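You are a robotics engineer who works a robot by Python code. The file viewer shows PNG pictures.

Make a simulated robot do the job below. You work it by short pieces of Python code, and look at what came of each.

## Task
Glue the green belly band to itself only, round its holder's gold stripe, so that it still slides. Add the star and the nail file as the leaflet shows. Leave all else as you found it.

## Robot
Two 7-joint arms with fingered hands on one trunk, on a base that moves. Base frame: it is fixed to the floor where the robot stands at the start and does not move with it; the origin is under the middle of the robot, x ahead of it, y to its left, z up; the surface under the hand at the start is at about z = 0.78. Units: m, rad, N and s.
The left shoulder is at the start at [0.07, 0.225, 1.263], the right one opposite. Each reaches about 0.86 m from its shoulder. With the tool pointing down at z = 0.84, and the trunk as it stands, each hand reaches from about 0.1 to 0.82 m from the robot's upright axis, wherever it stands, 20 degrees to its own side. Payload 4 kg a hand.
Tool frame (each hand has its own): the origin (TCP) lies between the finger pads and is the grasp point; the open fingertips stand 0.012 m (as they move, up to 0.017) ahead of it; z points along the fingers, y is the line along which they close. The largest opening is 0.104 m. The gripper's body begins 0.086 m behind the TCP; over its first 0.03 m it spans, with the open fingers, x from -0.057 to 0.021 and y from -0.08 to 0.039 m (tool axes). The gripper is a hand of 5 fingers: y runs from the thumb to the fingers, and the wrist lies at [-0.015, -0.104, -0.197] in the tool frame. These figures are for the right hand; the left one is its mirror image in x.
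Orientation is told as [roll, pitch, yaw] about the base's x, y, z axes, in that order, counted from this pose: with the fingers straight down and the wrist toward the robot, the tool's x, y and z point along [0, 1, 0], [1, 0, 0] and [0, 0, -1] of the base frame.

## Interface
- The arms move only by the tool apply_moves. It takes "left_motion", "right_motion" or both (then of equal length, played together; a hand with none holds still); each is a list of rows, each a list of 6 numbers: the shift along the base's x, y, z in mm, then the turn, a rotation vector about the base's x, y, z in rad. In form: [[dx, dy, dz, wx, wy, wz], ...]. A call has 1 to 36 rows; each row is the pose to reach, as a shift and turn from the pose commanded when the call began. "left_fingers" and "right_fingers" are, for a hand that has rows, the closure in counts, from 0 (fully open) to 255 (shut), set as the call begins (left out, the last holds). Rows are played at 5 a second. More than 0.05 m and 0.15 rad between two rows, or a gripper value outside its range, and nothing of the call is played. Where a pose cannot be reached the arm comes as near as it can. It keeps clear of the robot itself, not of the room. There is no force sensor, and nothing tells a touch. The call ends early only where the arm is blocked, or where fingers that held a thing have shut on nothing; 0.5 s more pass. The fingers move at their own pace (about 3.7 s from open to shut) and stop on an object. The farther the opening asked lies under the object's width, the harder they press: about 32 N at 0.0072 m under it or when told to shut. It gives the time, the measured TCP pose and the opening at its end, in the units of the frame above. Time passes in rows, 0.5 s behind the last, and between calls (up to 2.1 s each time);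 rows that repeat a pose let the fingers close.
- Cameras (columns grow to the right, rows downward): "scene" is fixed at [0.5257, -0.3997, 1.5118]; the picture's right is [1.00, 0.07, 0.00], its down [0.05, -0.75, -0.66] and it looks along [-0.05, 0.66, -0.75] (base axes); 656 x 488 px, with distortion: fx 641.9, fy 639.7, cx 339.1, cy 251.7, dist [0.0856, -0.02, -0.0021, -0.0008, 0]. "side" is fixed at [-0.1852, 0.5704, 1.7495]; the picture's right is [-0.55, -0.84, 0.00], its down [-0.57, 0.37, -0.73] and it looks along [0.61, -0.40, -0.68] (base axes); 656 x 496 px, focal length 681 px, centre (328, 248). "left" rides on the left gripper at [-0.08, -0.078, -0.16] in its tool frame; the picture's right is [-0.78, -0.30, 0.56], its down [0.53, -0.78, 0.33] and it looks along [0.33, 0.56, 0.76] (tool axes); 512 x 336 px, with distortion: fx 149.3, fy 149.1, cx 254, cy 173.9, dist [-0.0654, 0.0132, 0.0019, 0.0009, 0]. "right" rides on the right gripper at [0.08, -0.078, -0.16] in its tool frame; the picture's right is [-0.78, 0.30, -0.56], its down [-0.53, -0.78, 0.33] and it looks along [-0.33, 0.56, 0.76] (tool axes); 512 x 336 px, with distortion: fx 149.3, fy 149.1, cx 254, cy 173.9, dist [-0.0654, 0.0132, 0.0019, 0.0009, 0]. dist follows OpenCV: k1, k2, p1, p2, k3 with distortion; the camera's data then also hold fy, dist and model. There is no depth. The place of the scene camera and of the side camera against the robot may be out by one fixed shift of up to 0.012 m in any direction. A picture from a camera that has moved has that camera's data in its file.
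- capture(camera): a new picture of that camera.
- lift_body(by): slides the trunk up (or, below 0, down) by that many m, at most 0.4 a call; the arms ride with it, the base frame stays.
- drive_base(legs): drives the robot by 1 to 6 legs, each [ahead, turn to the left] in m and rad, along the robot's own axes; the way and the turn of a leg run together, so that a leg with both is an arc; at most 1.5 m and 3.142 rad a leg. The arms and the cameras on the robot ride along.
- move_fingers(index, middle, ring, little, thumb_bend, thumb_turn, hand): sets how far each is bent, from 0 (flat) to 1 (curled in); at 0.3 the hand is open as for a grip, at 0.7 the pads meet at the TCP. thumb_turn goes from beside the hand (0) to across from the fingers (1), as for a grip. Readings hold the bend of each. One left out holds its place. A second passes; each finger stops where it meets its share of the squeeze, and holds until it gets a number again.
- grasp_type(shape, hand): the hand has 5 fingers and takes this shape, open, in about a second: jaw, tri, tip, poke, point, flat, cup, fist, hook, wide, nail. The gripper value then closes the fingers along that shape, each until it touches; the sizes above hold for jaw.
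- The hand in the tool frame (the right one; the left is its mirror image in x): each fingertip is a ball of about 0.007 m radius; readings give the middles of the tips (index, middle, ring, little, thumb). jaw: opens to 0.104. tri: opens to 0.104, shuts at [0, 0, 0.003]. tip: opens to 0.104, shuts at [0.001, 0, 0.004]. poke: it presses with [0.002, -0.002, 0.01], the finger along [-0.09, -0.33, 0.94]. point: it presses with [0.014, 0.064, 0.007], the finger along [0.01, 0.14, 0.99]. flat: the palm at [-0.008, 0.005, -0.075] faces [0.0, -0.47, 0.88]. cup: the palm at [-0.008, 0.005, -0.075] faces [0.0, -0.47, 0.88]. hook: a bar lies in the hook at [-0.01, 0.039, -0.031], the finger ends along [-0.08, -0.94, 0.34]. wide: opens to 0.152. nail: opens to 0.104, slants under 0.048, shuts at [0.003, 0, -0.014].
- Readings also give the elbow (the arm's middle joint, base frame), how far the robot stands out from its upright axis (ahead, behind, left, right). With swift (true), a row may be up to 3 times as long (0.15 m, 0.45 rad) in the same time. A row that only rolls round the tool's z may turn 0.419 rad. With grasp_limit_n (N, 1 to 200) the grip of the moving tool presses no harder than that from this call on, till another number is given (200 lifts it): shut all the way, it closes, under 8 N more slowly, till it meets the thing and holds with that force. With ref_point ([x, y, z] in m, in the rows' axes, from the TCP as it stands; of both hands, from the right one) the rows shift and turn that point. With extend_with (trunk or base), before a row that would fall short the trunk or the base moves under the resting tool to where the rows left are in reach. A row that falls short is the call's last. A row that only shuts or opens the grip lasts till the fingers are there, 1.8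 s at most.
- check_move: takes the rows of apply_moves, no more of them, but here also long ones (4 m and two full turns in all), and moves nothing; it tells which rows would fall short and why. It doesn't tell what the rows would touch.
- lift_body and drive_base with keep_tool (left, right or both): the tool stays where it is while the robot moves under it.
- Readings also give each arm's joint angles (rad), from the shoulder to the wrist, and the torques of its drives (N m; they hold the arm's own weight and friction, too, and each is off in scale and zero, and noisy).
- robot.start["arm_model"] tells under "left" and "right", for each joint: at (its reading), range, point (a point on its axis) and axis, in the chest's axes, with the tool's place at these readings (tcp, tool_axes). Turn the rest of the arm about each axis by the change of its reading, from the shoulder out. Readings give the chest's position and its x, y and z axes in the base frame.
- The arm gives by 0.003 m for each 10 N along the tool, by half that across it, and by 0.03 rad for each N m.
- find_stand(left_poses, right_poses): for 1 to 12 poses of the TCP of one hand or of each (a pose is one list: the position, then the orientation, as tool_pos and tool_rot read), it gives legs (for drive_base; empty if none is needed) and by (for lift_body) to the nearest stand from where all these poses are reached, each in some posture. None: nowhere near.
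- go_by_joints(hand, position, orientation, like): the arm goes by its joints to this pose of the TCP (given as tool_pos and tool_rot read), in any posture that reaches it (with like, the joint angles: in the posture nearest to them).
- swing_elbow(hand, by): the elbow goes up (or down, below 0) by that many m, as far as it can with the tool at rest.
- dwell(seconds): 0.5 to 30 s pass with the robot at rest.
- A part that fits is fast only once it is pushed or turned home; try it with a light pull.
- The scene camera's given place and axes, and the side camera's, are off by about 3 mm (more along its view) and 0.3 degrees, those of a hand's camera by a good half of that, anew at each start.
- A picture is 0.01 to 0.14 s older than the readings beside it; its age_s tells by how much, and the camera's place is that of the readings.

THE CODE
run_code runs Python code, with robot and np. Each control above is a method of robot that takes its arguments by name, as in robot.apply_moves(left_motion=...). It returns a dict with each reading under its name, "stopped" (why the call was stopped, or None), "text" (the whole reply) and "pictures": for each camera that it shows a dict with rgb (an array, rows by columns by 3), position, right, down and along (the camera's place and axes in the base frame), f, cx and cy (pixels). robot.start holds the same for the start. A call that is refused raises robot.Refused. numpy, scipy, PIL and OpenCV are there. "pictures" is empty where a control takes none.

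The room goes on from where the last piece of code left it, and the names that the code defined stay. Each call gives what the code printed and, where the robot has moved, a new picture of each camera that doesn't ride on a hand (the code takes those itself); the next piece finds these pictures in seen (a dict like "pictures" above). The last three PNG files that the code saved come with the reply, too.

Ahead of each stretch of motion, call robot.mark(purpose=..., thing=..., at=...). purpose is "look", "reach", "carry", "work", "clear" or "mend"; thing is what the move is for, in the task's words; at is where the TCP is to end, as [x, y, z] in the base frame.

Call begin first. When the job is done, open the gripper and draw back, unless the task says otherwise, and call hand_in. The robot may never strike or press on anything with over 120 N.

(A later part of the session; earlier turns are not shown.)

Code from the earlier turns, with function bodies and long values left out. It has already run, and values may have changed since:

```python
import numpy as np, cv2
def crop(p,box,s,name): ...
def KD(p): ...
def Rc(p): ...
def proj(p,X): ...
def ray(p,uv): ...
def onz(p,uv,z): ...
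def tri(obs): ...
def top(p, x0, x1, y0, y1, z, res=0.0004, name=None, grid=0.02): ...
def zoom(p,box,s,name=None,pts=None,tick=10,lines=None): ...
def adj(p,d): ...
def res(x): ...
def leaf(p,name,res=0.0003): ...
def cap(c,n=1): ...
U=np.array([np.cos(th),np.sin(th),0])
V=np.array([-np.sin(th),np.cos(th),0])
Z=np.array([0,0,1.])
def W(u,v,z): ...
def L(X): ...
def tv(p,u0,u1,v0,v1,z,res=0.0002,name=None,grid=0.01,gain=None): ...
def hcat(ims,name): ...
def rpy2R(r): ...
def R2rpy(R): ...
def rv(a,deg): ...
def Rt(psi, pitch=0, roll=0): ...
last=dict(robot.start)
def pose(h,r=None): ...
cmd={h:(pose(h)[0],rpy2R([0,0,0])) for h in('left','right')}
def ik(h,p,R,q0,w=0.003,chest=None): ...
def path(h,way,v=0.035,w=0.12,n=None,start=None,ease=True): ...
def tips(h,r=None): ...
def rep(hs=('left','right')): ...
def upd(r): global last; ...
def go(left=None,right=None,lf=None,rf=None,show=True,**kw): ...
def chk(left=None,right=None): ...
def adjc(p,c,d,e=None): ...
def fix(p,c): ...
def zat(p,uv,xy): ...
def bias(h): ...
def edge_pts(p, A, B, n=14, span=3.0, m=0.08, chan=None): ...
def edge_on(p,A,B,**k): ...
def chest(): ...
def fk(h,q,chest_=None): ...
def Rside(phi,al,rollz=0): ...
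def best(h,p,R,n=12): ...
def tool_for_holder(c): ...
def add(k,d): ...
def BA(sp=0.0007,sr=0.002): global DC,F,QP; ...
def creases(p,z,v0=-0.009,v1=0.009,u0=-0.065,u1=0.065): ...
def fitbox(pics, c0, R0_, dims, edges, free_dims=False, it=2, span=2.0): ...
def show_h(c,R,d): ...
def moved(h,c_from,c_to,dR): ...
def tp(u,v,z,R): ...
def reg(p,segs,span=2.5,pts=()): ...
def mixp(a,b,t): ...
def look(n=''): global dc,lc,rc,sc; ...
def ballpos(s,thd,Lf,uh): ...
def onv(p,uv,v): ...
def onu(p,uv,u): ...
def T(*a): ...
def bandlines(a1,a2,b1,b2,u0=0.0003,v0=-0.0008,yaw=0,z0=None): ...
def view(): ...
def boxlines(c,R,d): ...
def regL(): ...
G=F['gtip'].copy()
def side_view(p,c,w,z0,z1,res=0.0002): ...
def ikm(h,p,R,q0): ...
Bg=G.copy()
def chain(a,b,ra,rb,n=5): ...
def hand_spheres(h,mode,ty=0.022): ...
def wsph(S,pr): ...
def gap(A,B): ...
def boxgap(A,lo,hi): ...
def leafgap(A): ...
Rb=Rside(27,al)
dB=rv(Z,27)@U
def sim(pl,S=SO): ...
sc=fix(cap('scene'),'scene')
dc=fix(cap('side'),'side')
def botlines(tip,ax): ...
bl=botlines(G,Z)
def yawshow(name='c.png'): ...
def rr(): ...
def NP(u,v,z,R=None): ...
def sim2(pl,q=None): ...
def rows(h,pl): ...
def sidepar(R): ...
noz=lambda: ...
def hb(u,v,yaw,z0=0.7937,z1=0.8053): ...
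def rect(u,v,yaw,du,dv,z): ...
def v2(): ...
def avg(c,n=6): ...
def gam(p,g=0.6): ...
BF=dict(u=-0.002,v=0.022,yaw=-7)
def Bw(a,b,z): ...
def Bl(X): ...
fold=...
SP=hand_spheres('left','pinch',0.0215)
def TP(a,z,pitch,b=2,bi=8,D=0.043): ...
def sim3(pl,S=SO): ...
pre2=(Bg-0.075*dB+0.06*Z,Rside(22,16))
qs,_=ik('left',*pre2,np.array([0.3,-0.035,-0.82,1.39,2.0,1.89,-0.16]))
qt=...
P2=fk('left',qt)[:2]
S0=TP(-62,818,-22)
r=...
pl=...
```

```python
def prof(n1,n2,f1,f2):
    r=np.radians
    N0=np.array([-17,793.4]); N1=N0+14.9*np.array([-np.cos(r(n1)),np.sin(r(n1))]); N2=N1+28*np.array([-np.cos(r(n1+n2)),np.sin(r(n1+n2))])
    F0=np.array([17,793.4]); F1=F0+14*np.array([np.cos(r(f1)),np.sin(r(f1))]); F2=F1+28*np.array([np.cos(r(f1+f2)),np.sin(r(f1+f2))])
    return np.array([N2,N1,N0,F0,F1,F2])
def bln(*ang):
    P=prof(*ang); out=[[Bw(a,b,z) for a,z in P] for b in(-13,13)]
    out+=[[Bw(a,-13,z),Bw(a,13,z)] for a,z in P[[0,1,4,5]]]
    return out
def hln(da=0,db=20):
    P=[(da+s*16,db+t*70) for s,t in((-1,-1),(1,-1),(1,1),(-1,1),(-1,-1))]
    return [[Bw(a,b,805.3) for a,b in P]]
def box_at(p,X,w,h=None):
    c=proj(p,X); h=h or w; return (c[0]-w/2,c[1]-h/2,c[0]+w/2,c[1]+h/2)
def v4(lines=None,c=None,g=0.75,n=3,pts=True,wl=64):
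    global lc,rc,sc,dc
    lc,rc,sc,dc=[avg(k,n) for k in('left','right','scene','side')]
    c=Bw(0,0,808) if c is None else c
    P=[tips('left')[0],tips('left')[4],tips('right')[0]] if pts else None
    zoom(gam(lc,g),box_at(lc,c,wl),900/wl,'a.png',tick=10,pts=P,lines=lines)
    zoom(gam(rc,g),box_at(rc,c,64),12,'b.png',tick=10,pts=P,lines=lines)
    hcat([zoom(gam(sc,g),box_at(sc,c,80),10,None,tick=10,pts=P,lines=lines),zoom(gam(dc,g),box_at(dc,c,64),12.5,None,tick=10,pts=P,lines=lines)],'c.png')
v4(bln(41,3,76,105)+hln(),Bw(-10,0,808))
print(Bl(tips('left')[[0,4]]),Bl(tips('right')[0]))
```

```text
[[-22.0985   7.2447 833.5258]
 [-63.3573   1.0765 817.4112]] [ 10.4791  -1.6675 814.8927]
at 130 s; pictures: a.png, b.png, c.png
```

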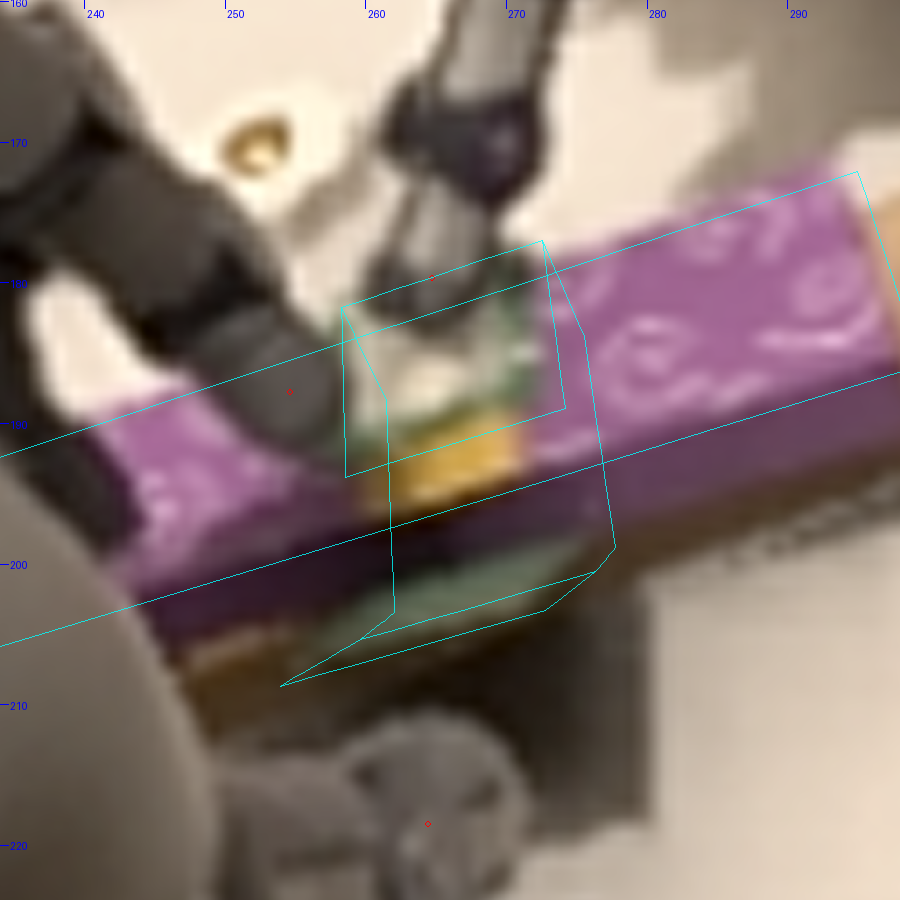

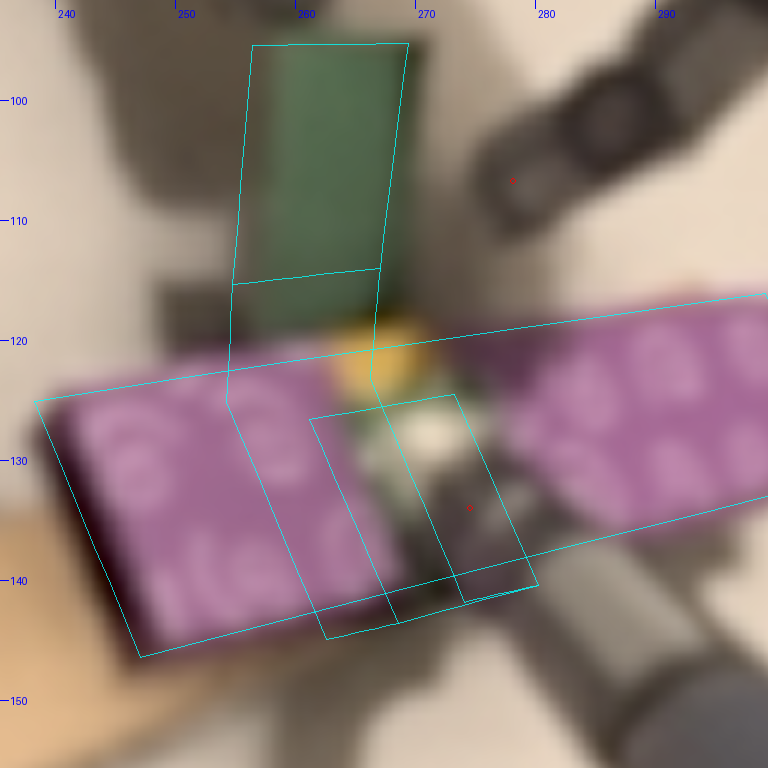

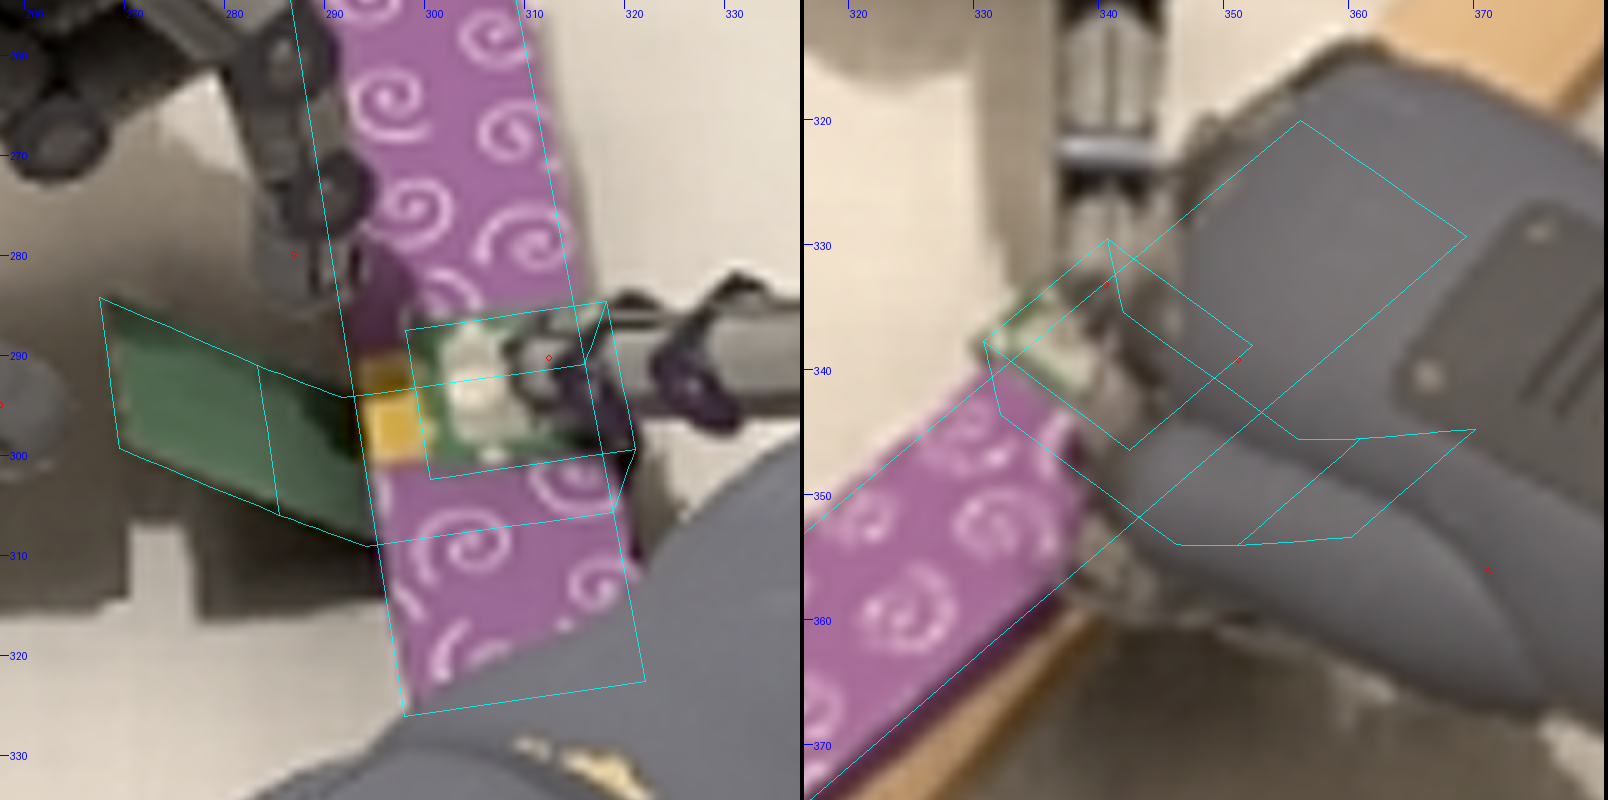

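```python
BF.update(u=-0.0012,v=0.023)
fold=[(-55,813,-22),(-50.6,815,-22),(-44,821,-19),(-35.9,825.4,-15),(-27.5,827.6,-9),(-19.4,828.4,-2),(-13,828,10),(-8.5,825.5,29)]
wayf=[TP(*f,D=0.0447) for f in fold]
robot.mark(purpose='work',thing='green belly band (fold near flap over)',at=[float(x) for x in wayf[-1][0]])
pl=path('left',wayf,v=0.006,w=0.085); print(len(pl))
pr=[(cmd['right'][0]-0.0012*Z,cmd['right'][1])]
go(left=pl,right=pr); rr()
print(Bl(tips('left')[[0,4]]),Bl(tips('right')[0]))
v4(bln(92,50,80,101)+hln())
```

```text
18
t 134.1 stopped None chest [0.0004, -0.0011, 1.2618]
left uvz [ 12.4  28.3 818.1] err mm [0.4 0.1 0.8] rot err [ 0.     0.004 -0.001] w 0.0296 tip [0.59, 0.93, 0.95, 0.96, 0.59, 1.0]
  q [0.468, 0.045, -0.709, 1.489, 0.377, -1.539, 0.937] tau [11.6, -3.66, 1.72, 5.92, -0.1, 0.46, -0.02] elbow [0.135, 0.2984, 0.9748]
  tips [[-0.0005, 0.0215, 0.004], [0.0087, -0.0026, -0.0468], [0.0247, -0.0072, -0.0545], [0.036, -0.009, -0.0613], [0.0, -0.0234, 0.0032]]
right uvz [ 72.5 -62.4 798.3] err mm [-1.5  0.2 -1.4] rot err [0.003 0.004 0.004] w 0.0539 fingers [0.0, 1.0, 1.0, 1.0, 0.99, 0.87]
  q [0.885, 0.386, -1.086, 1.04, 1.456, -1.417, -1.642] tau [12.6, 0.75, 6.0, 2.51, 0.48, -0.25, -0.07] elbow [0.4162, -0.1935, 1.071]
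  tips [[0.0124, 0.1004, -0.0295], [-0.0099, -0.0067, -0.0579], [-0.025, -0.0098, -0.0628], [-0.0367, -0.0093, -0.0674], [0.0182, 0.0304, -0.0256]]
134.1 ball [  8.4  19.6 814.1] [0.0124, 0.1004, -0.0295] tcp [ 72.5 -62.4 798.3] [12.6, 0.75, 6.0, 2.51, 0.48, -0.25, -0.07]
[[ 30.0333   8.5158 804.6544]
 [ -8.6755   1.962  826.4623]] [  9.8919  -2.1843 814.1222]
at 134 s; pictures: scene, side, a.png, b.png, c.png
```

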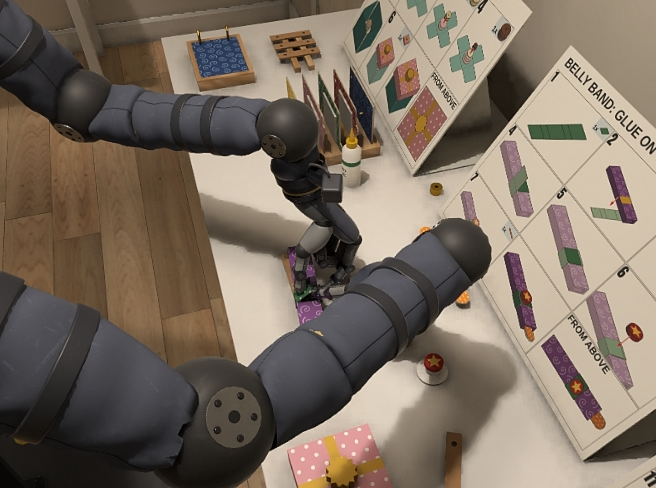

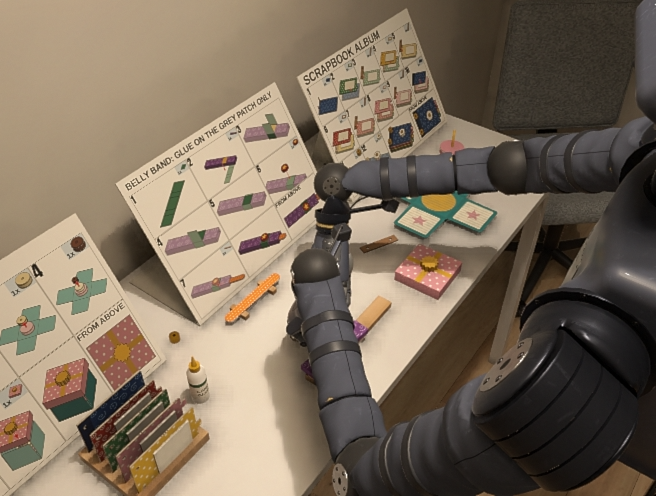

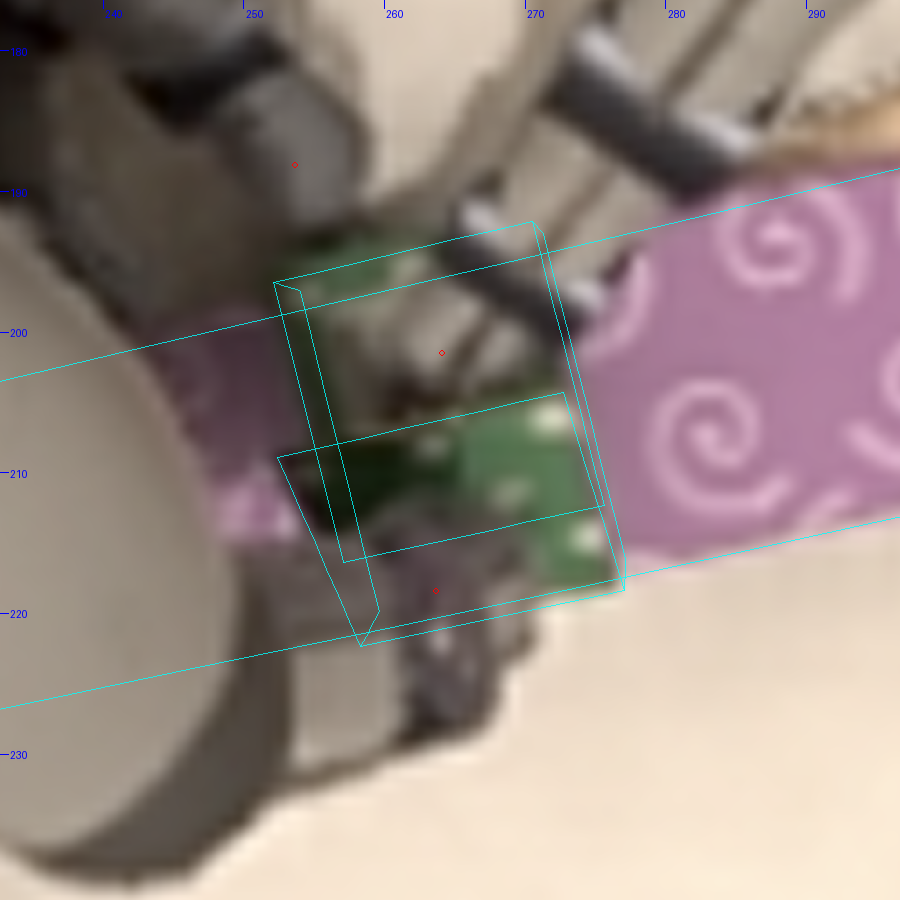

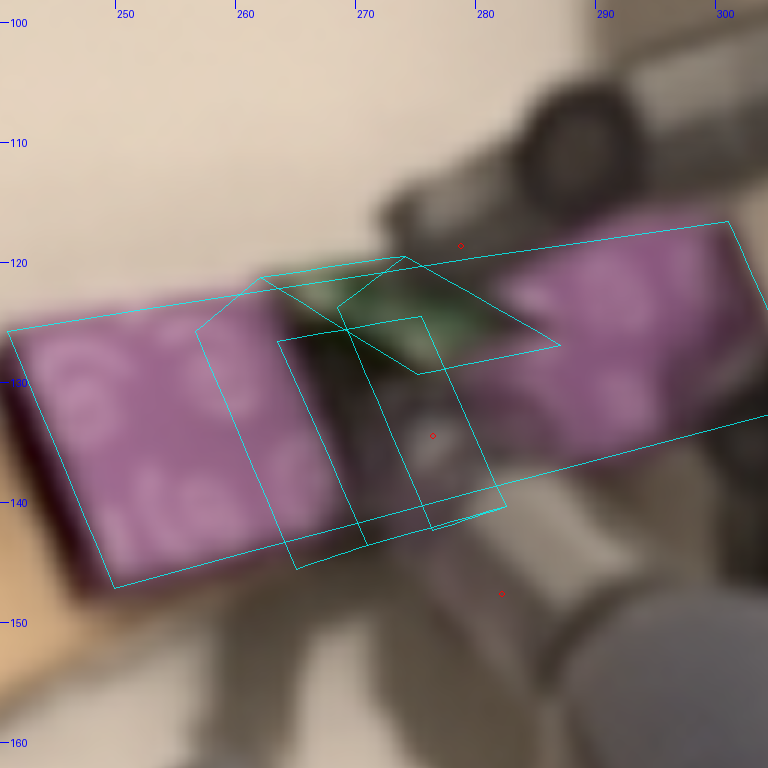

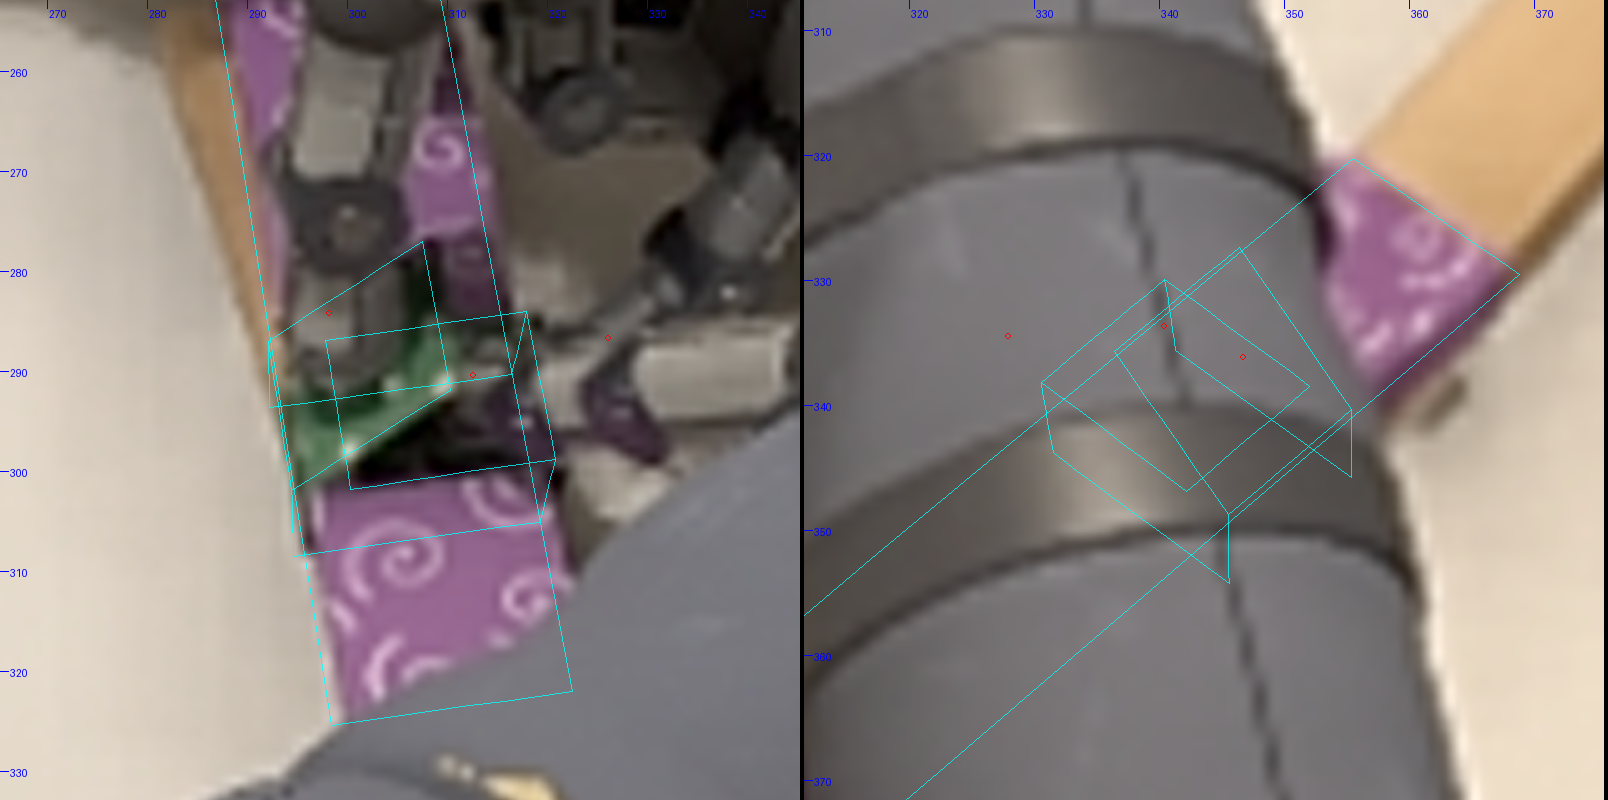

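```python
EA=rv(Z,BF['yaw'])@U; EB=rv(Z,BF['yaw'])@V
def sh(h,a=0,b=0,z=0,base=None):
    p,R=base or cmd[h]; return p+(a*EA+b*EB+z*Z)/1000,R
pr=[sh('right',0.68*s,-0.73*s,z) for s,z in((2.5,2),(6,4.2),(12,8),(21,14),(30,20),(34,23))]
pl=[sh('left',0,b,z) for b,z in((0,0),(-0.5,-0.7),(-1,-1.5),(-1.5,-2))]
go(left=pl,right=pr,lf=193,grasp_limit_n=3)
print(Bl(tips('left')[[0,4]]),Bl(tips('right')[0]))
v4(bln(92,60,80,87)+hln())
```

```text
t 135.8 stopped None chest [0.0005, -0.0011, 1.2617]
left uvz [ 11.8  25.9 815.7] err mm [-0.  -0.8  0.4] rot err [ 0.     0.004 -0.001] w 0.0251 tip [0.59, 0.93, 0.95, 0.96, 0.6, 1.0]
  q [0.466, 0.044, -0.71, 1.484, 0.374, -1.534, 0.939] tau [11.75, -3.9, 1.76, 5.92, 0.0, 0.37, -0.09] elbow [0.1347, 0.295, 0.9719]
  tips [[0.0003, 0.0198, 0.0045], [0.0085, -0.0042, -0.0477], [0.0247, -0.0072, -0.0545], [0.0365, -0.0086, -0.0626], [0.0005, -0.0209, 0.0025]]
right uvz [ 91.7 -89.6 822.1] err mm [-2.2  0.5 -0.6] rot err [0.002 0.002 0.003] w 0.0522 fingers [0.0, 1.0, 1.0, 1.0, 0.99, 0.87]
  q [0.935, 0.405, -1.059, 0.988, 1.478, -1.478, -1.696] tau [13.36, 1.17, 6.26, 2.95, 0.69, -0.22, -0.07] elbow [0.426, -0.1977, 1.0852]
  tips [[0.0122, 0.0979, -0.0265], [-0.0099, -0.0067, -0.0579], [-0.025, -0.0098, -0.0628], [-0.0367, -0.0093, -0.0674], [0.0182, 0.0304, -0.0256]]
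[[ 27.8319   6.3996 802.4431]
 [ -6.6724   0.6739 823.3524]] [ 34.2026 -28.8282 834.9813]
at 136 s; pictures: scene, side, a.png, b.png, c.png
```

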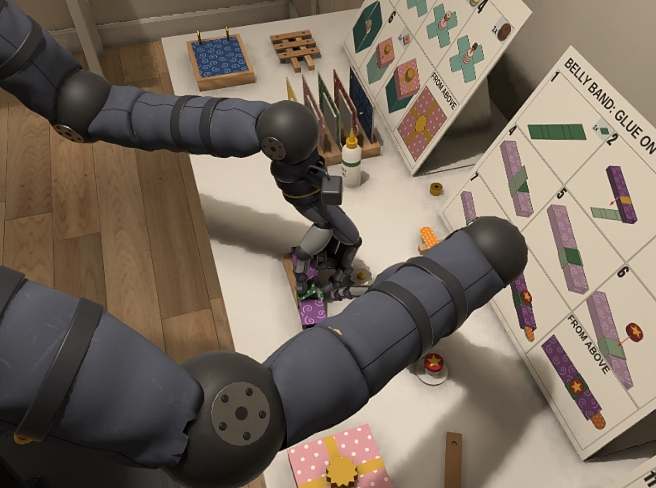

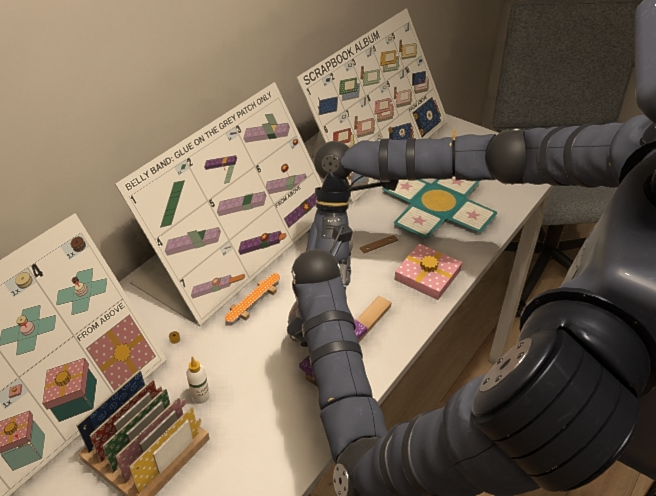

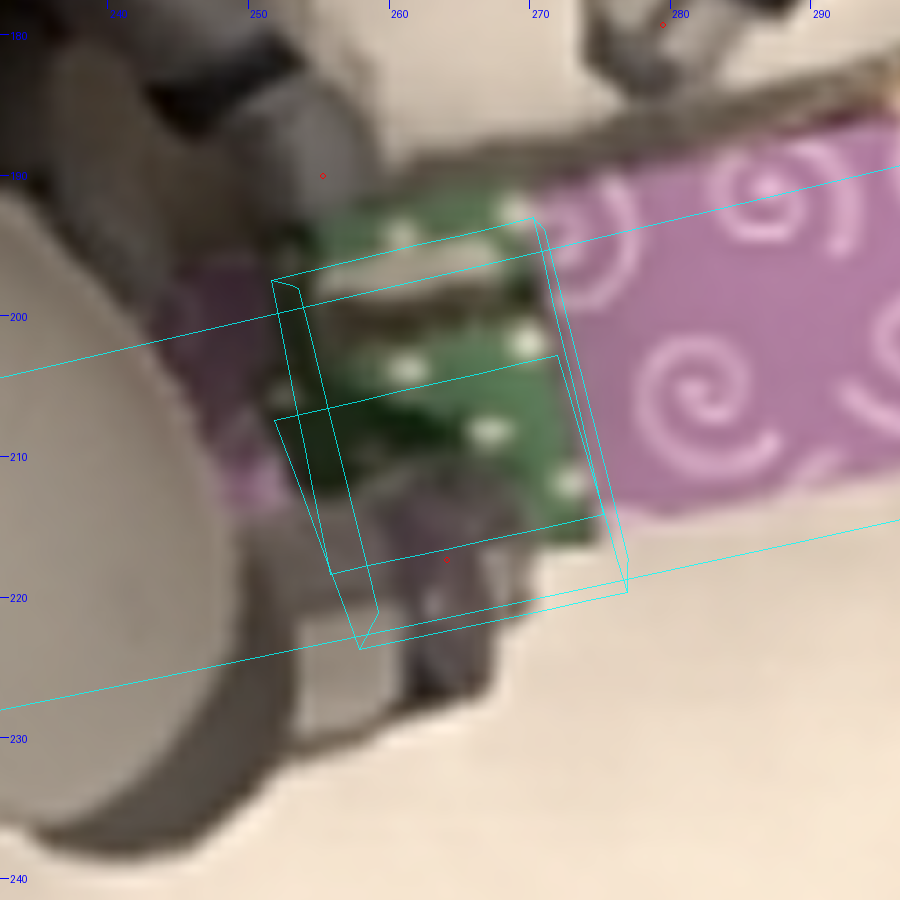

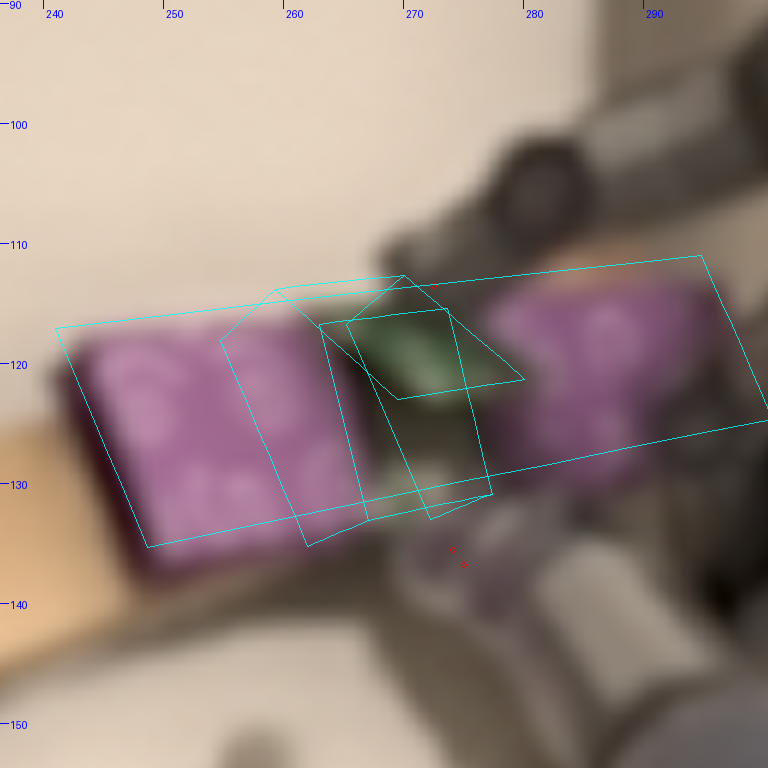

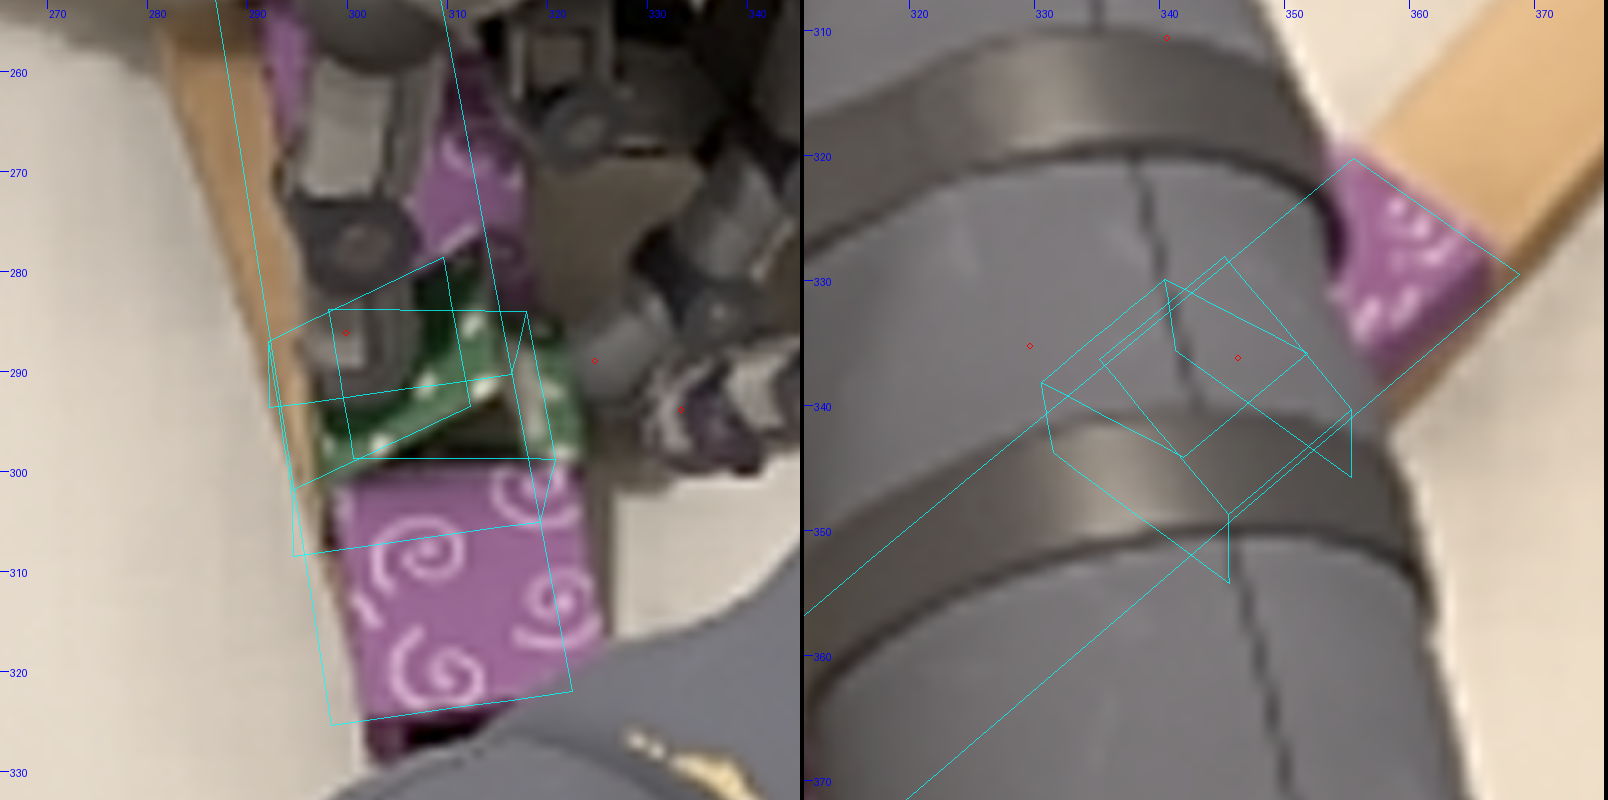

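```python
def shiftBF(a,b=0,yaw=0):
    c=L(Bw(a,b,0)); BF.update(u=c[0],v=c[1],yaw=BF['yaw']+yaw)
    global EA,EB; EA=rv(Z,BF['yaw'])@U; EB=rv(Z,BF['yaw'])@V
shiftBF(4.6,0.3)
v4(bln(92,60,84,85)+hln())
zoom(gam(lc,0.6),box_at(lc,Bw(0,0,808),50),18,'b.png',tick=5)
print(Bl(tips('left')[[0,4]]),BF)
```

```text
[[ 23.2319   6.0996 802.4431]
 [-11.2724   0.3739 823.3524]] {'u': np.float64(0.003402273100571654), 'v': np.float64(0.02273716486582872), 'yaw': -7}
at 136 s; pictures: a.png, c.png, b.png
```

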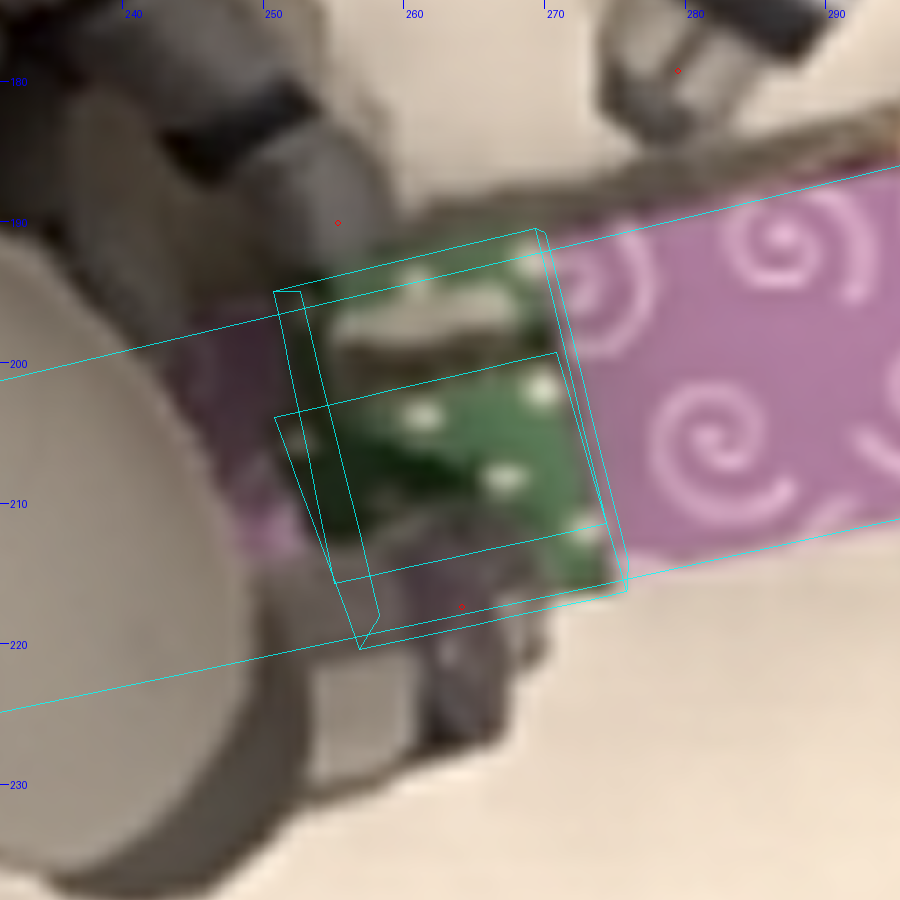

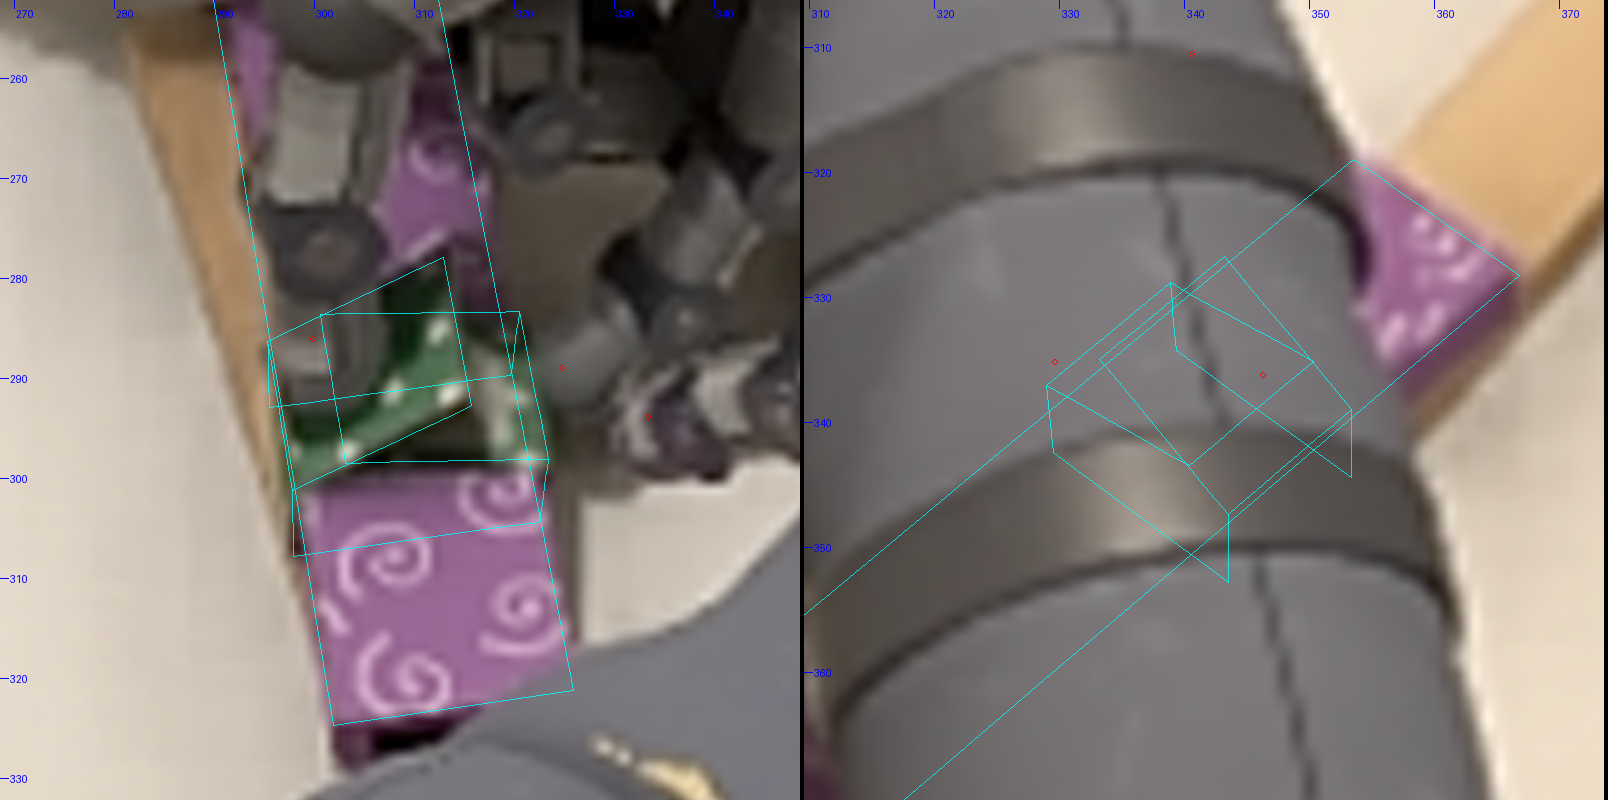

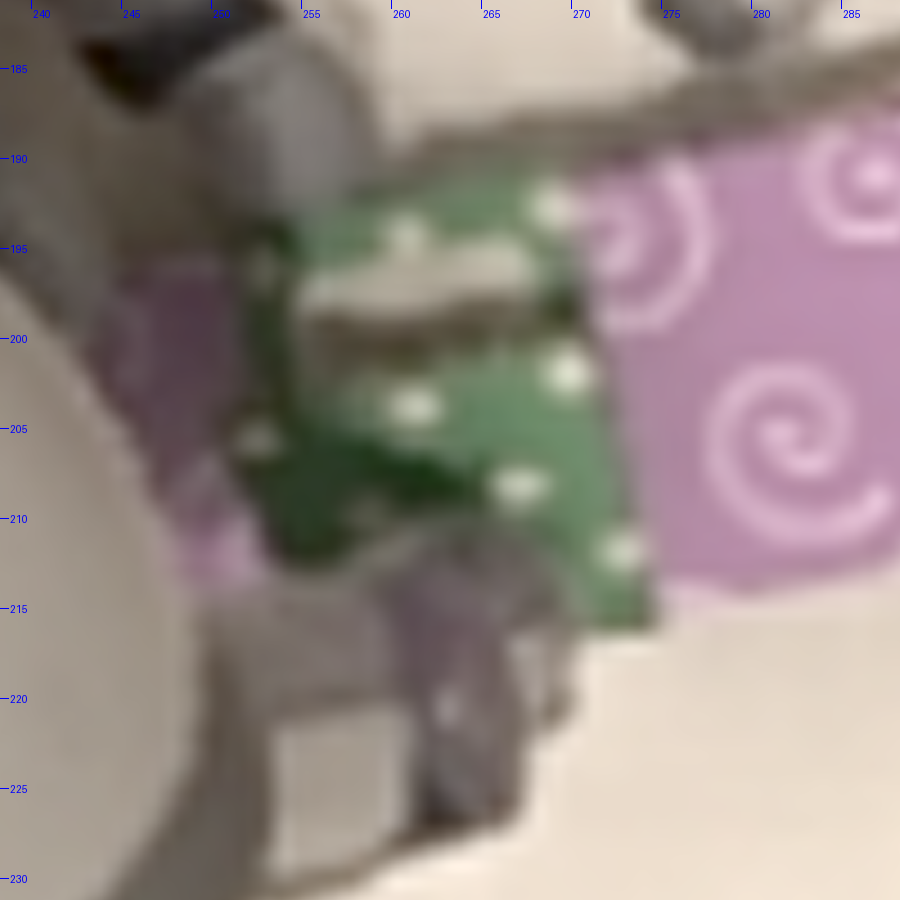

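```python
p_,R_=cmd['left']
ft=np.array(last['left_fingertips']); th0=ft[4]; ix0=ft[0]
th1=th0+[0,0.0018,0]; ix1=ix0-[0,0.0018,0]
R1=rv(EB,-4.5)@R_
p1=p_+R_@th0+(1.2*EA-3.4*Z)/1000-R1@th1
print('index shift',Bl(p1+R1@ix1)-Bl(p_+R_@ix0),'tcp',Bl(p1)-Bl(p_))
go(left=path('left',[(p1,R1)],n=3,ease=False),lf=202,grasp_limit_n=3)
print(Bl(tips('left')[[0,4]]))
v4(bln(90,80,90,87)+hln())
zoom(gam(lc,0.6),box_at(lc,Bw(0,0,808),50),18,'b.png',tick=5)
```

```text
index shift [-0.5206 -0.5858  0.8199] tcp [ 0.1133 -0.2929 -1.1435]
t 136.7 stopped None chest [0.0002, -0.001, 1.2618]
left uvz [ 12.1  25.4 814. ] err mm [ 0.2 -1.  -0.2] rot err [-0.003 -0.002  0.001] w 0.0219 tip [0.66, 0.96, 0.98, 0.99, 0.61, 1.0]
  q [0.424, 0.068, -0.728, 1.546, 0.323, -1.473, 0.953] tau [10.96, -3.45, 1.81, 6.06, -0.1, 0.53, -0.07] elbow [0.1207, 0.299, 0.9691]
  tips [[-0.0008, 0.013, 0.0032], [0.0084, -0.0032, -0.0522], [0.0247, -0.0055, -0.0604], [0.0353, -0.0074, -0.066], [0.0, -0.0163, 0.0023]]
[[ 19.2684   3.92   806.2049]
 [ -7.0889   0.2089 818.5119]]
at 137 s; pictures: scene, side, a.png, c.png, b.png
```

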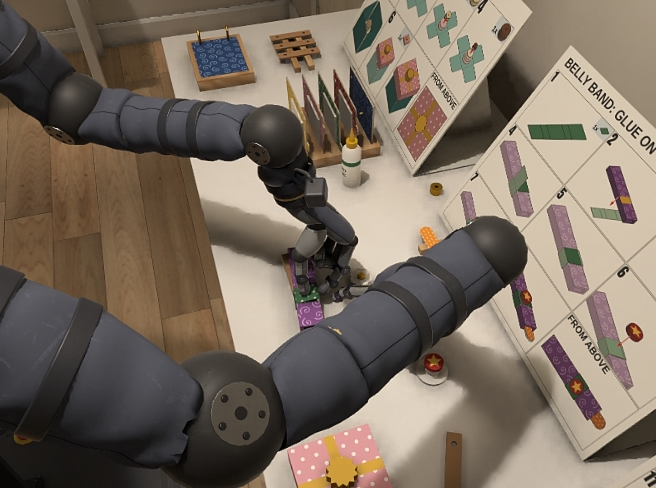

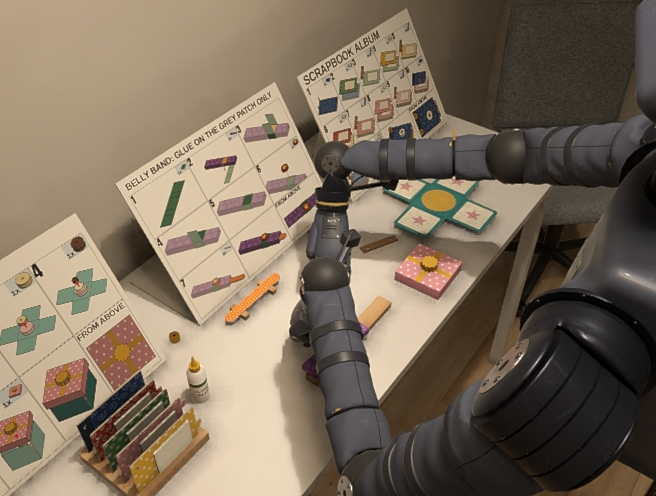

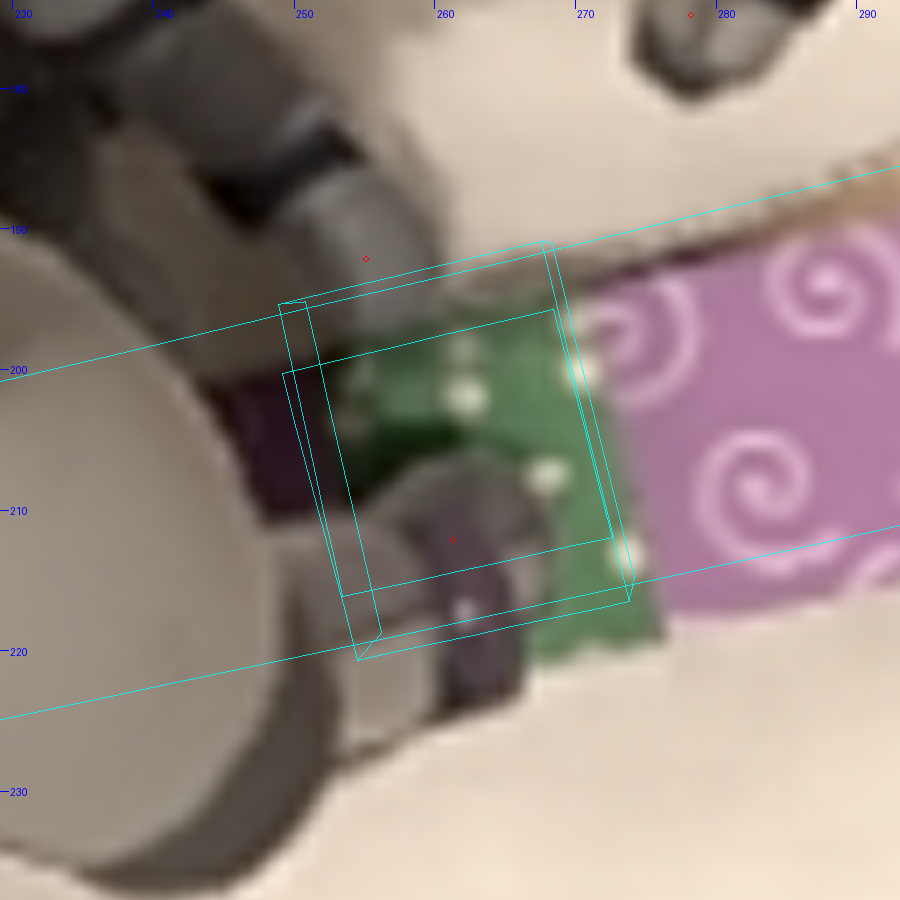

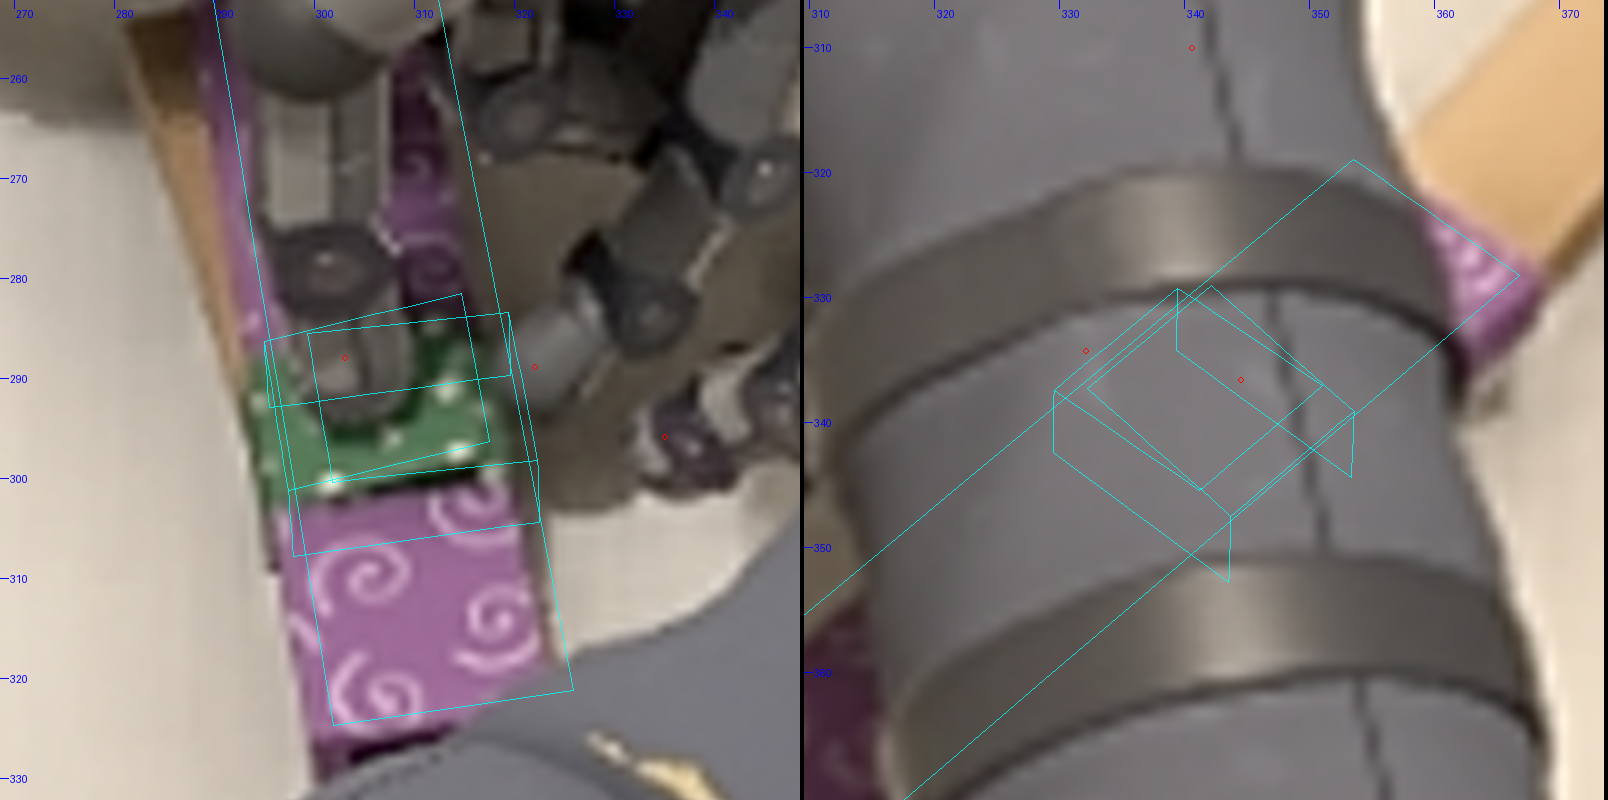

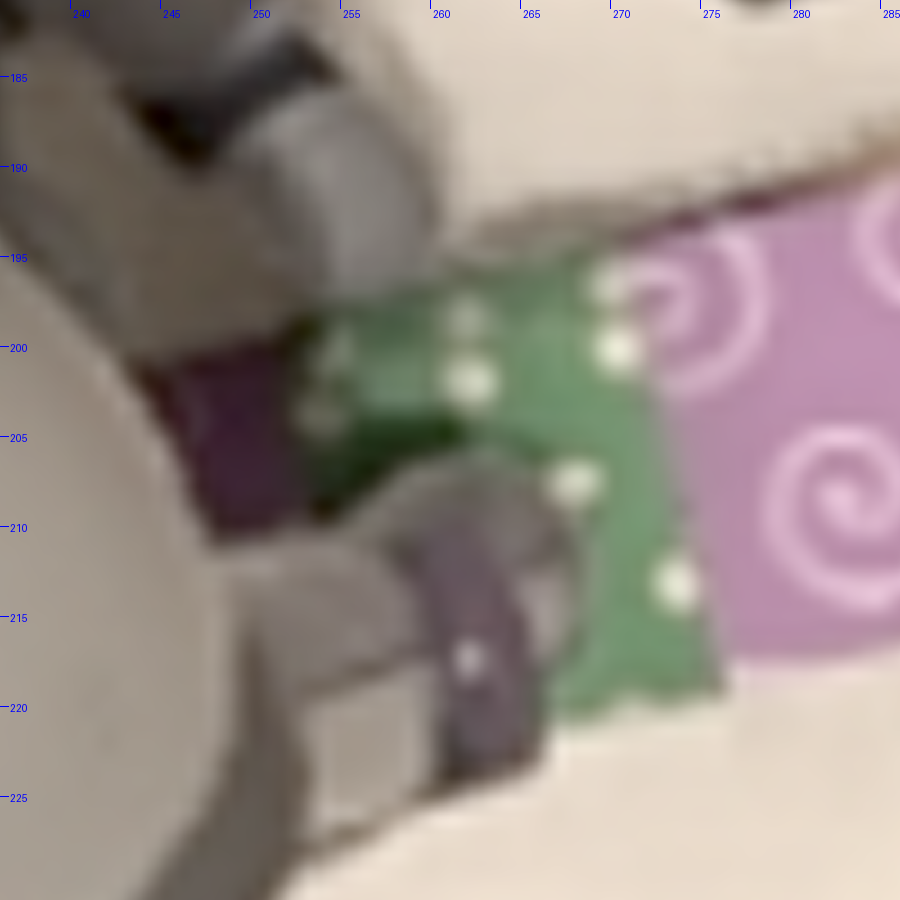

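```python
shiftBF(-3.6,-1.6)
v4(bln(90,84,90,88)+hln())
zoom(gam(sc,0.6),box_at(sc,Bw(0,0,808),50),18,'b.png',tick=5)
print(Bl(tips('left')[[0,4]]),BF)
```

```text
[[ 22.8684   5.52   806.2049]
 [ -3.4889   1.8089 818.5119]] {'u': np.float64(-0.0003658839947853867), 'v': np.float64(0.021587820659461132), 'yaw': -7}
at 137 s; pictures: a.png, c.png, b.png
```

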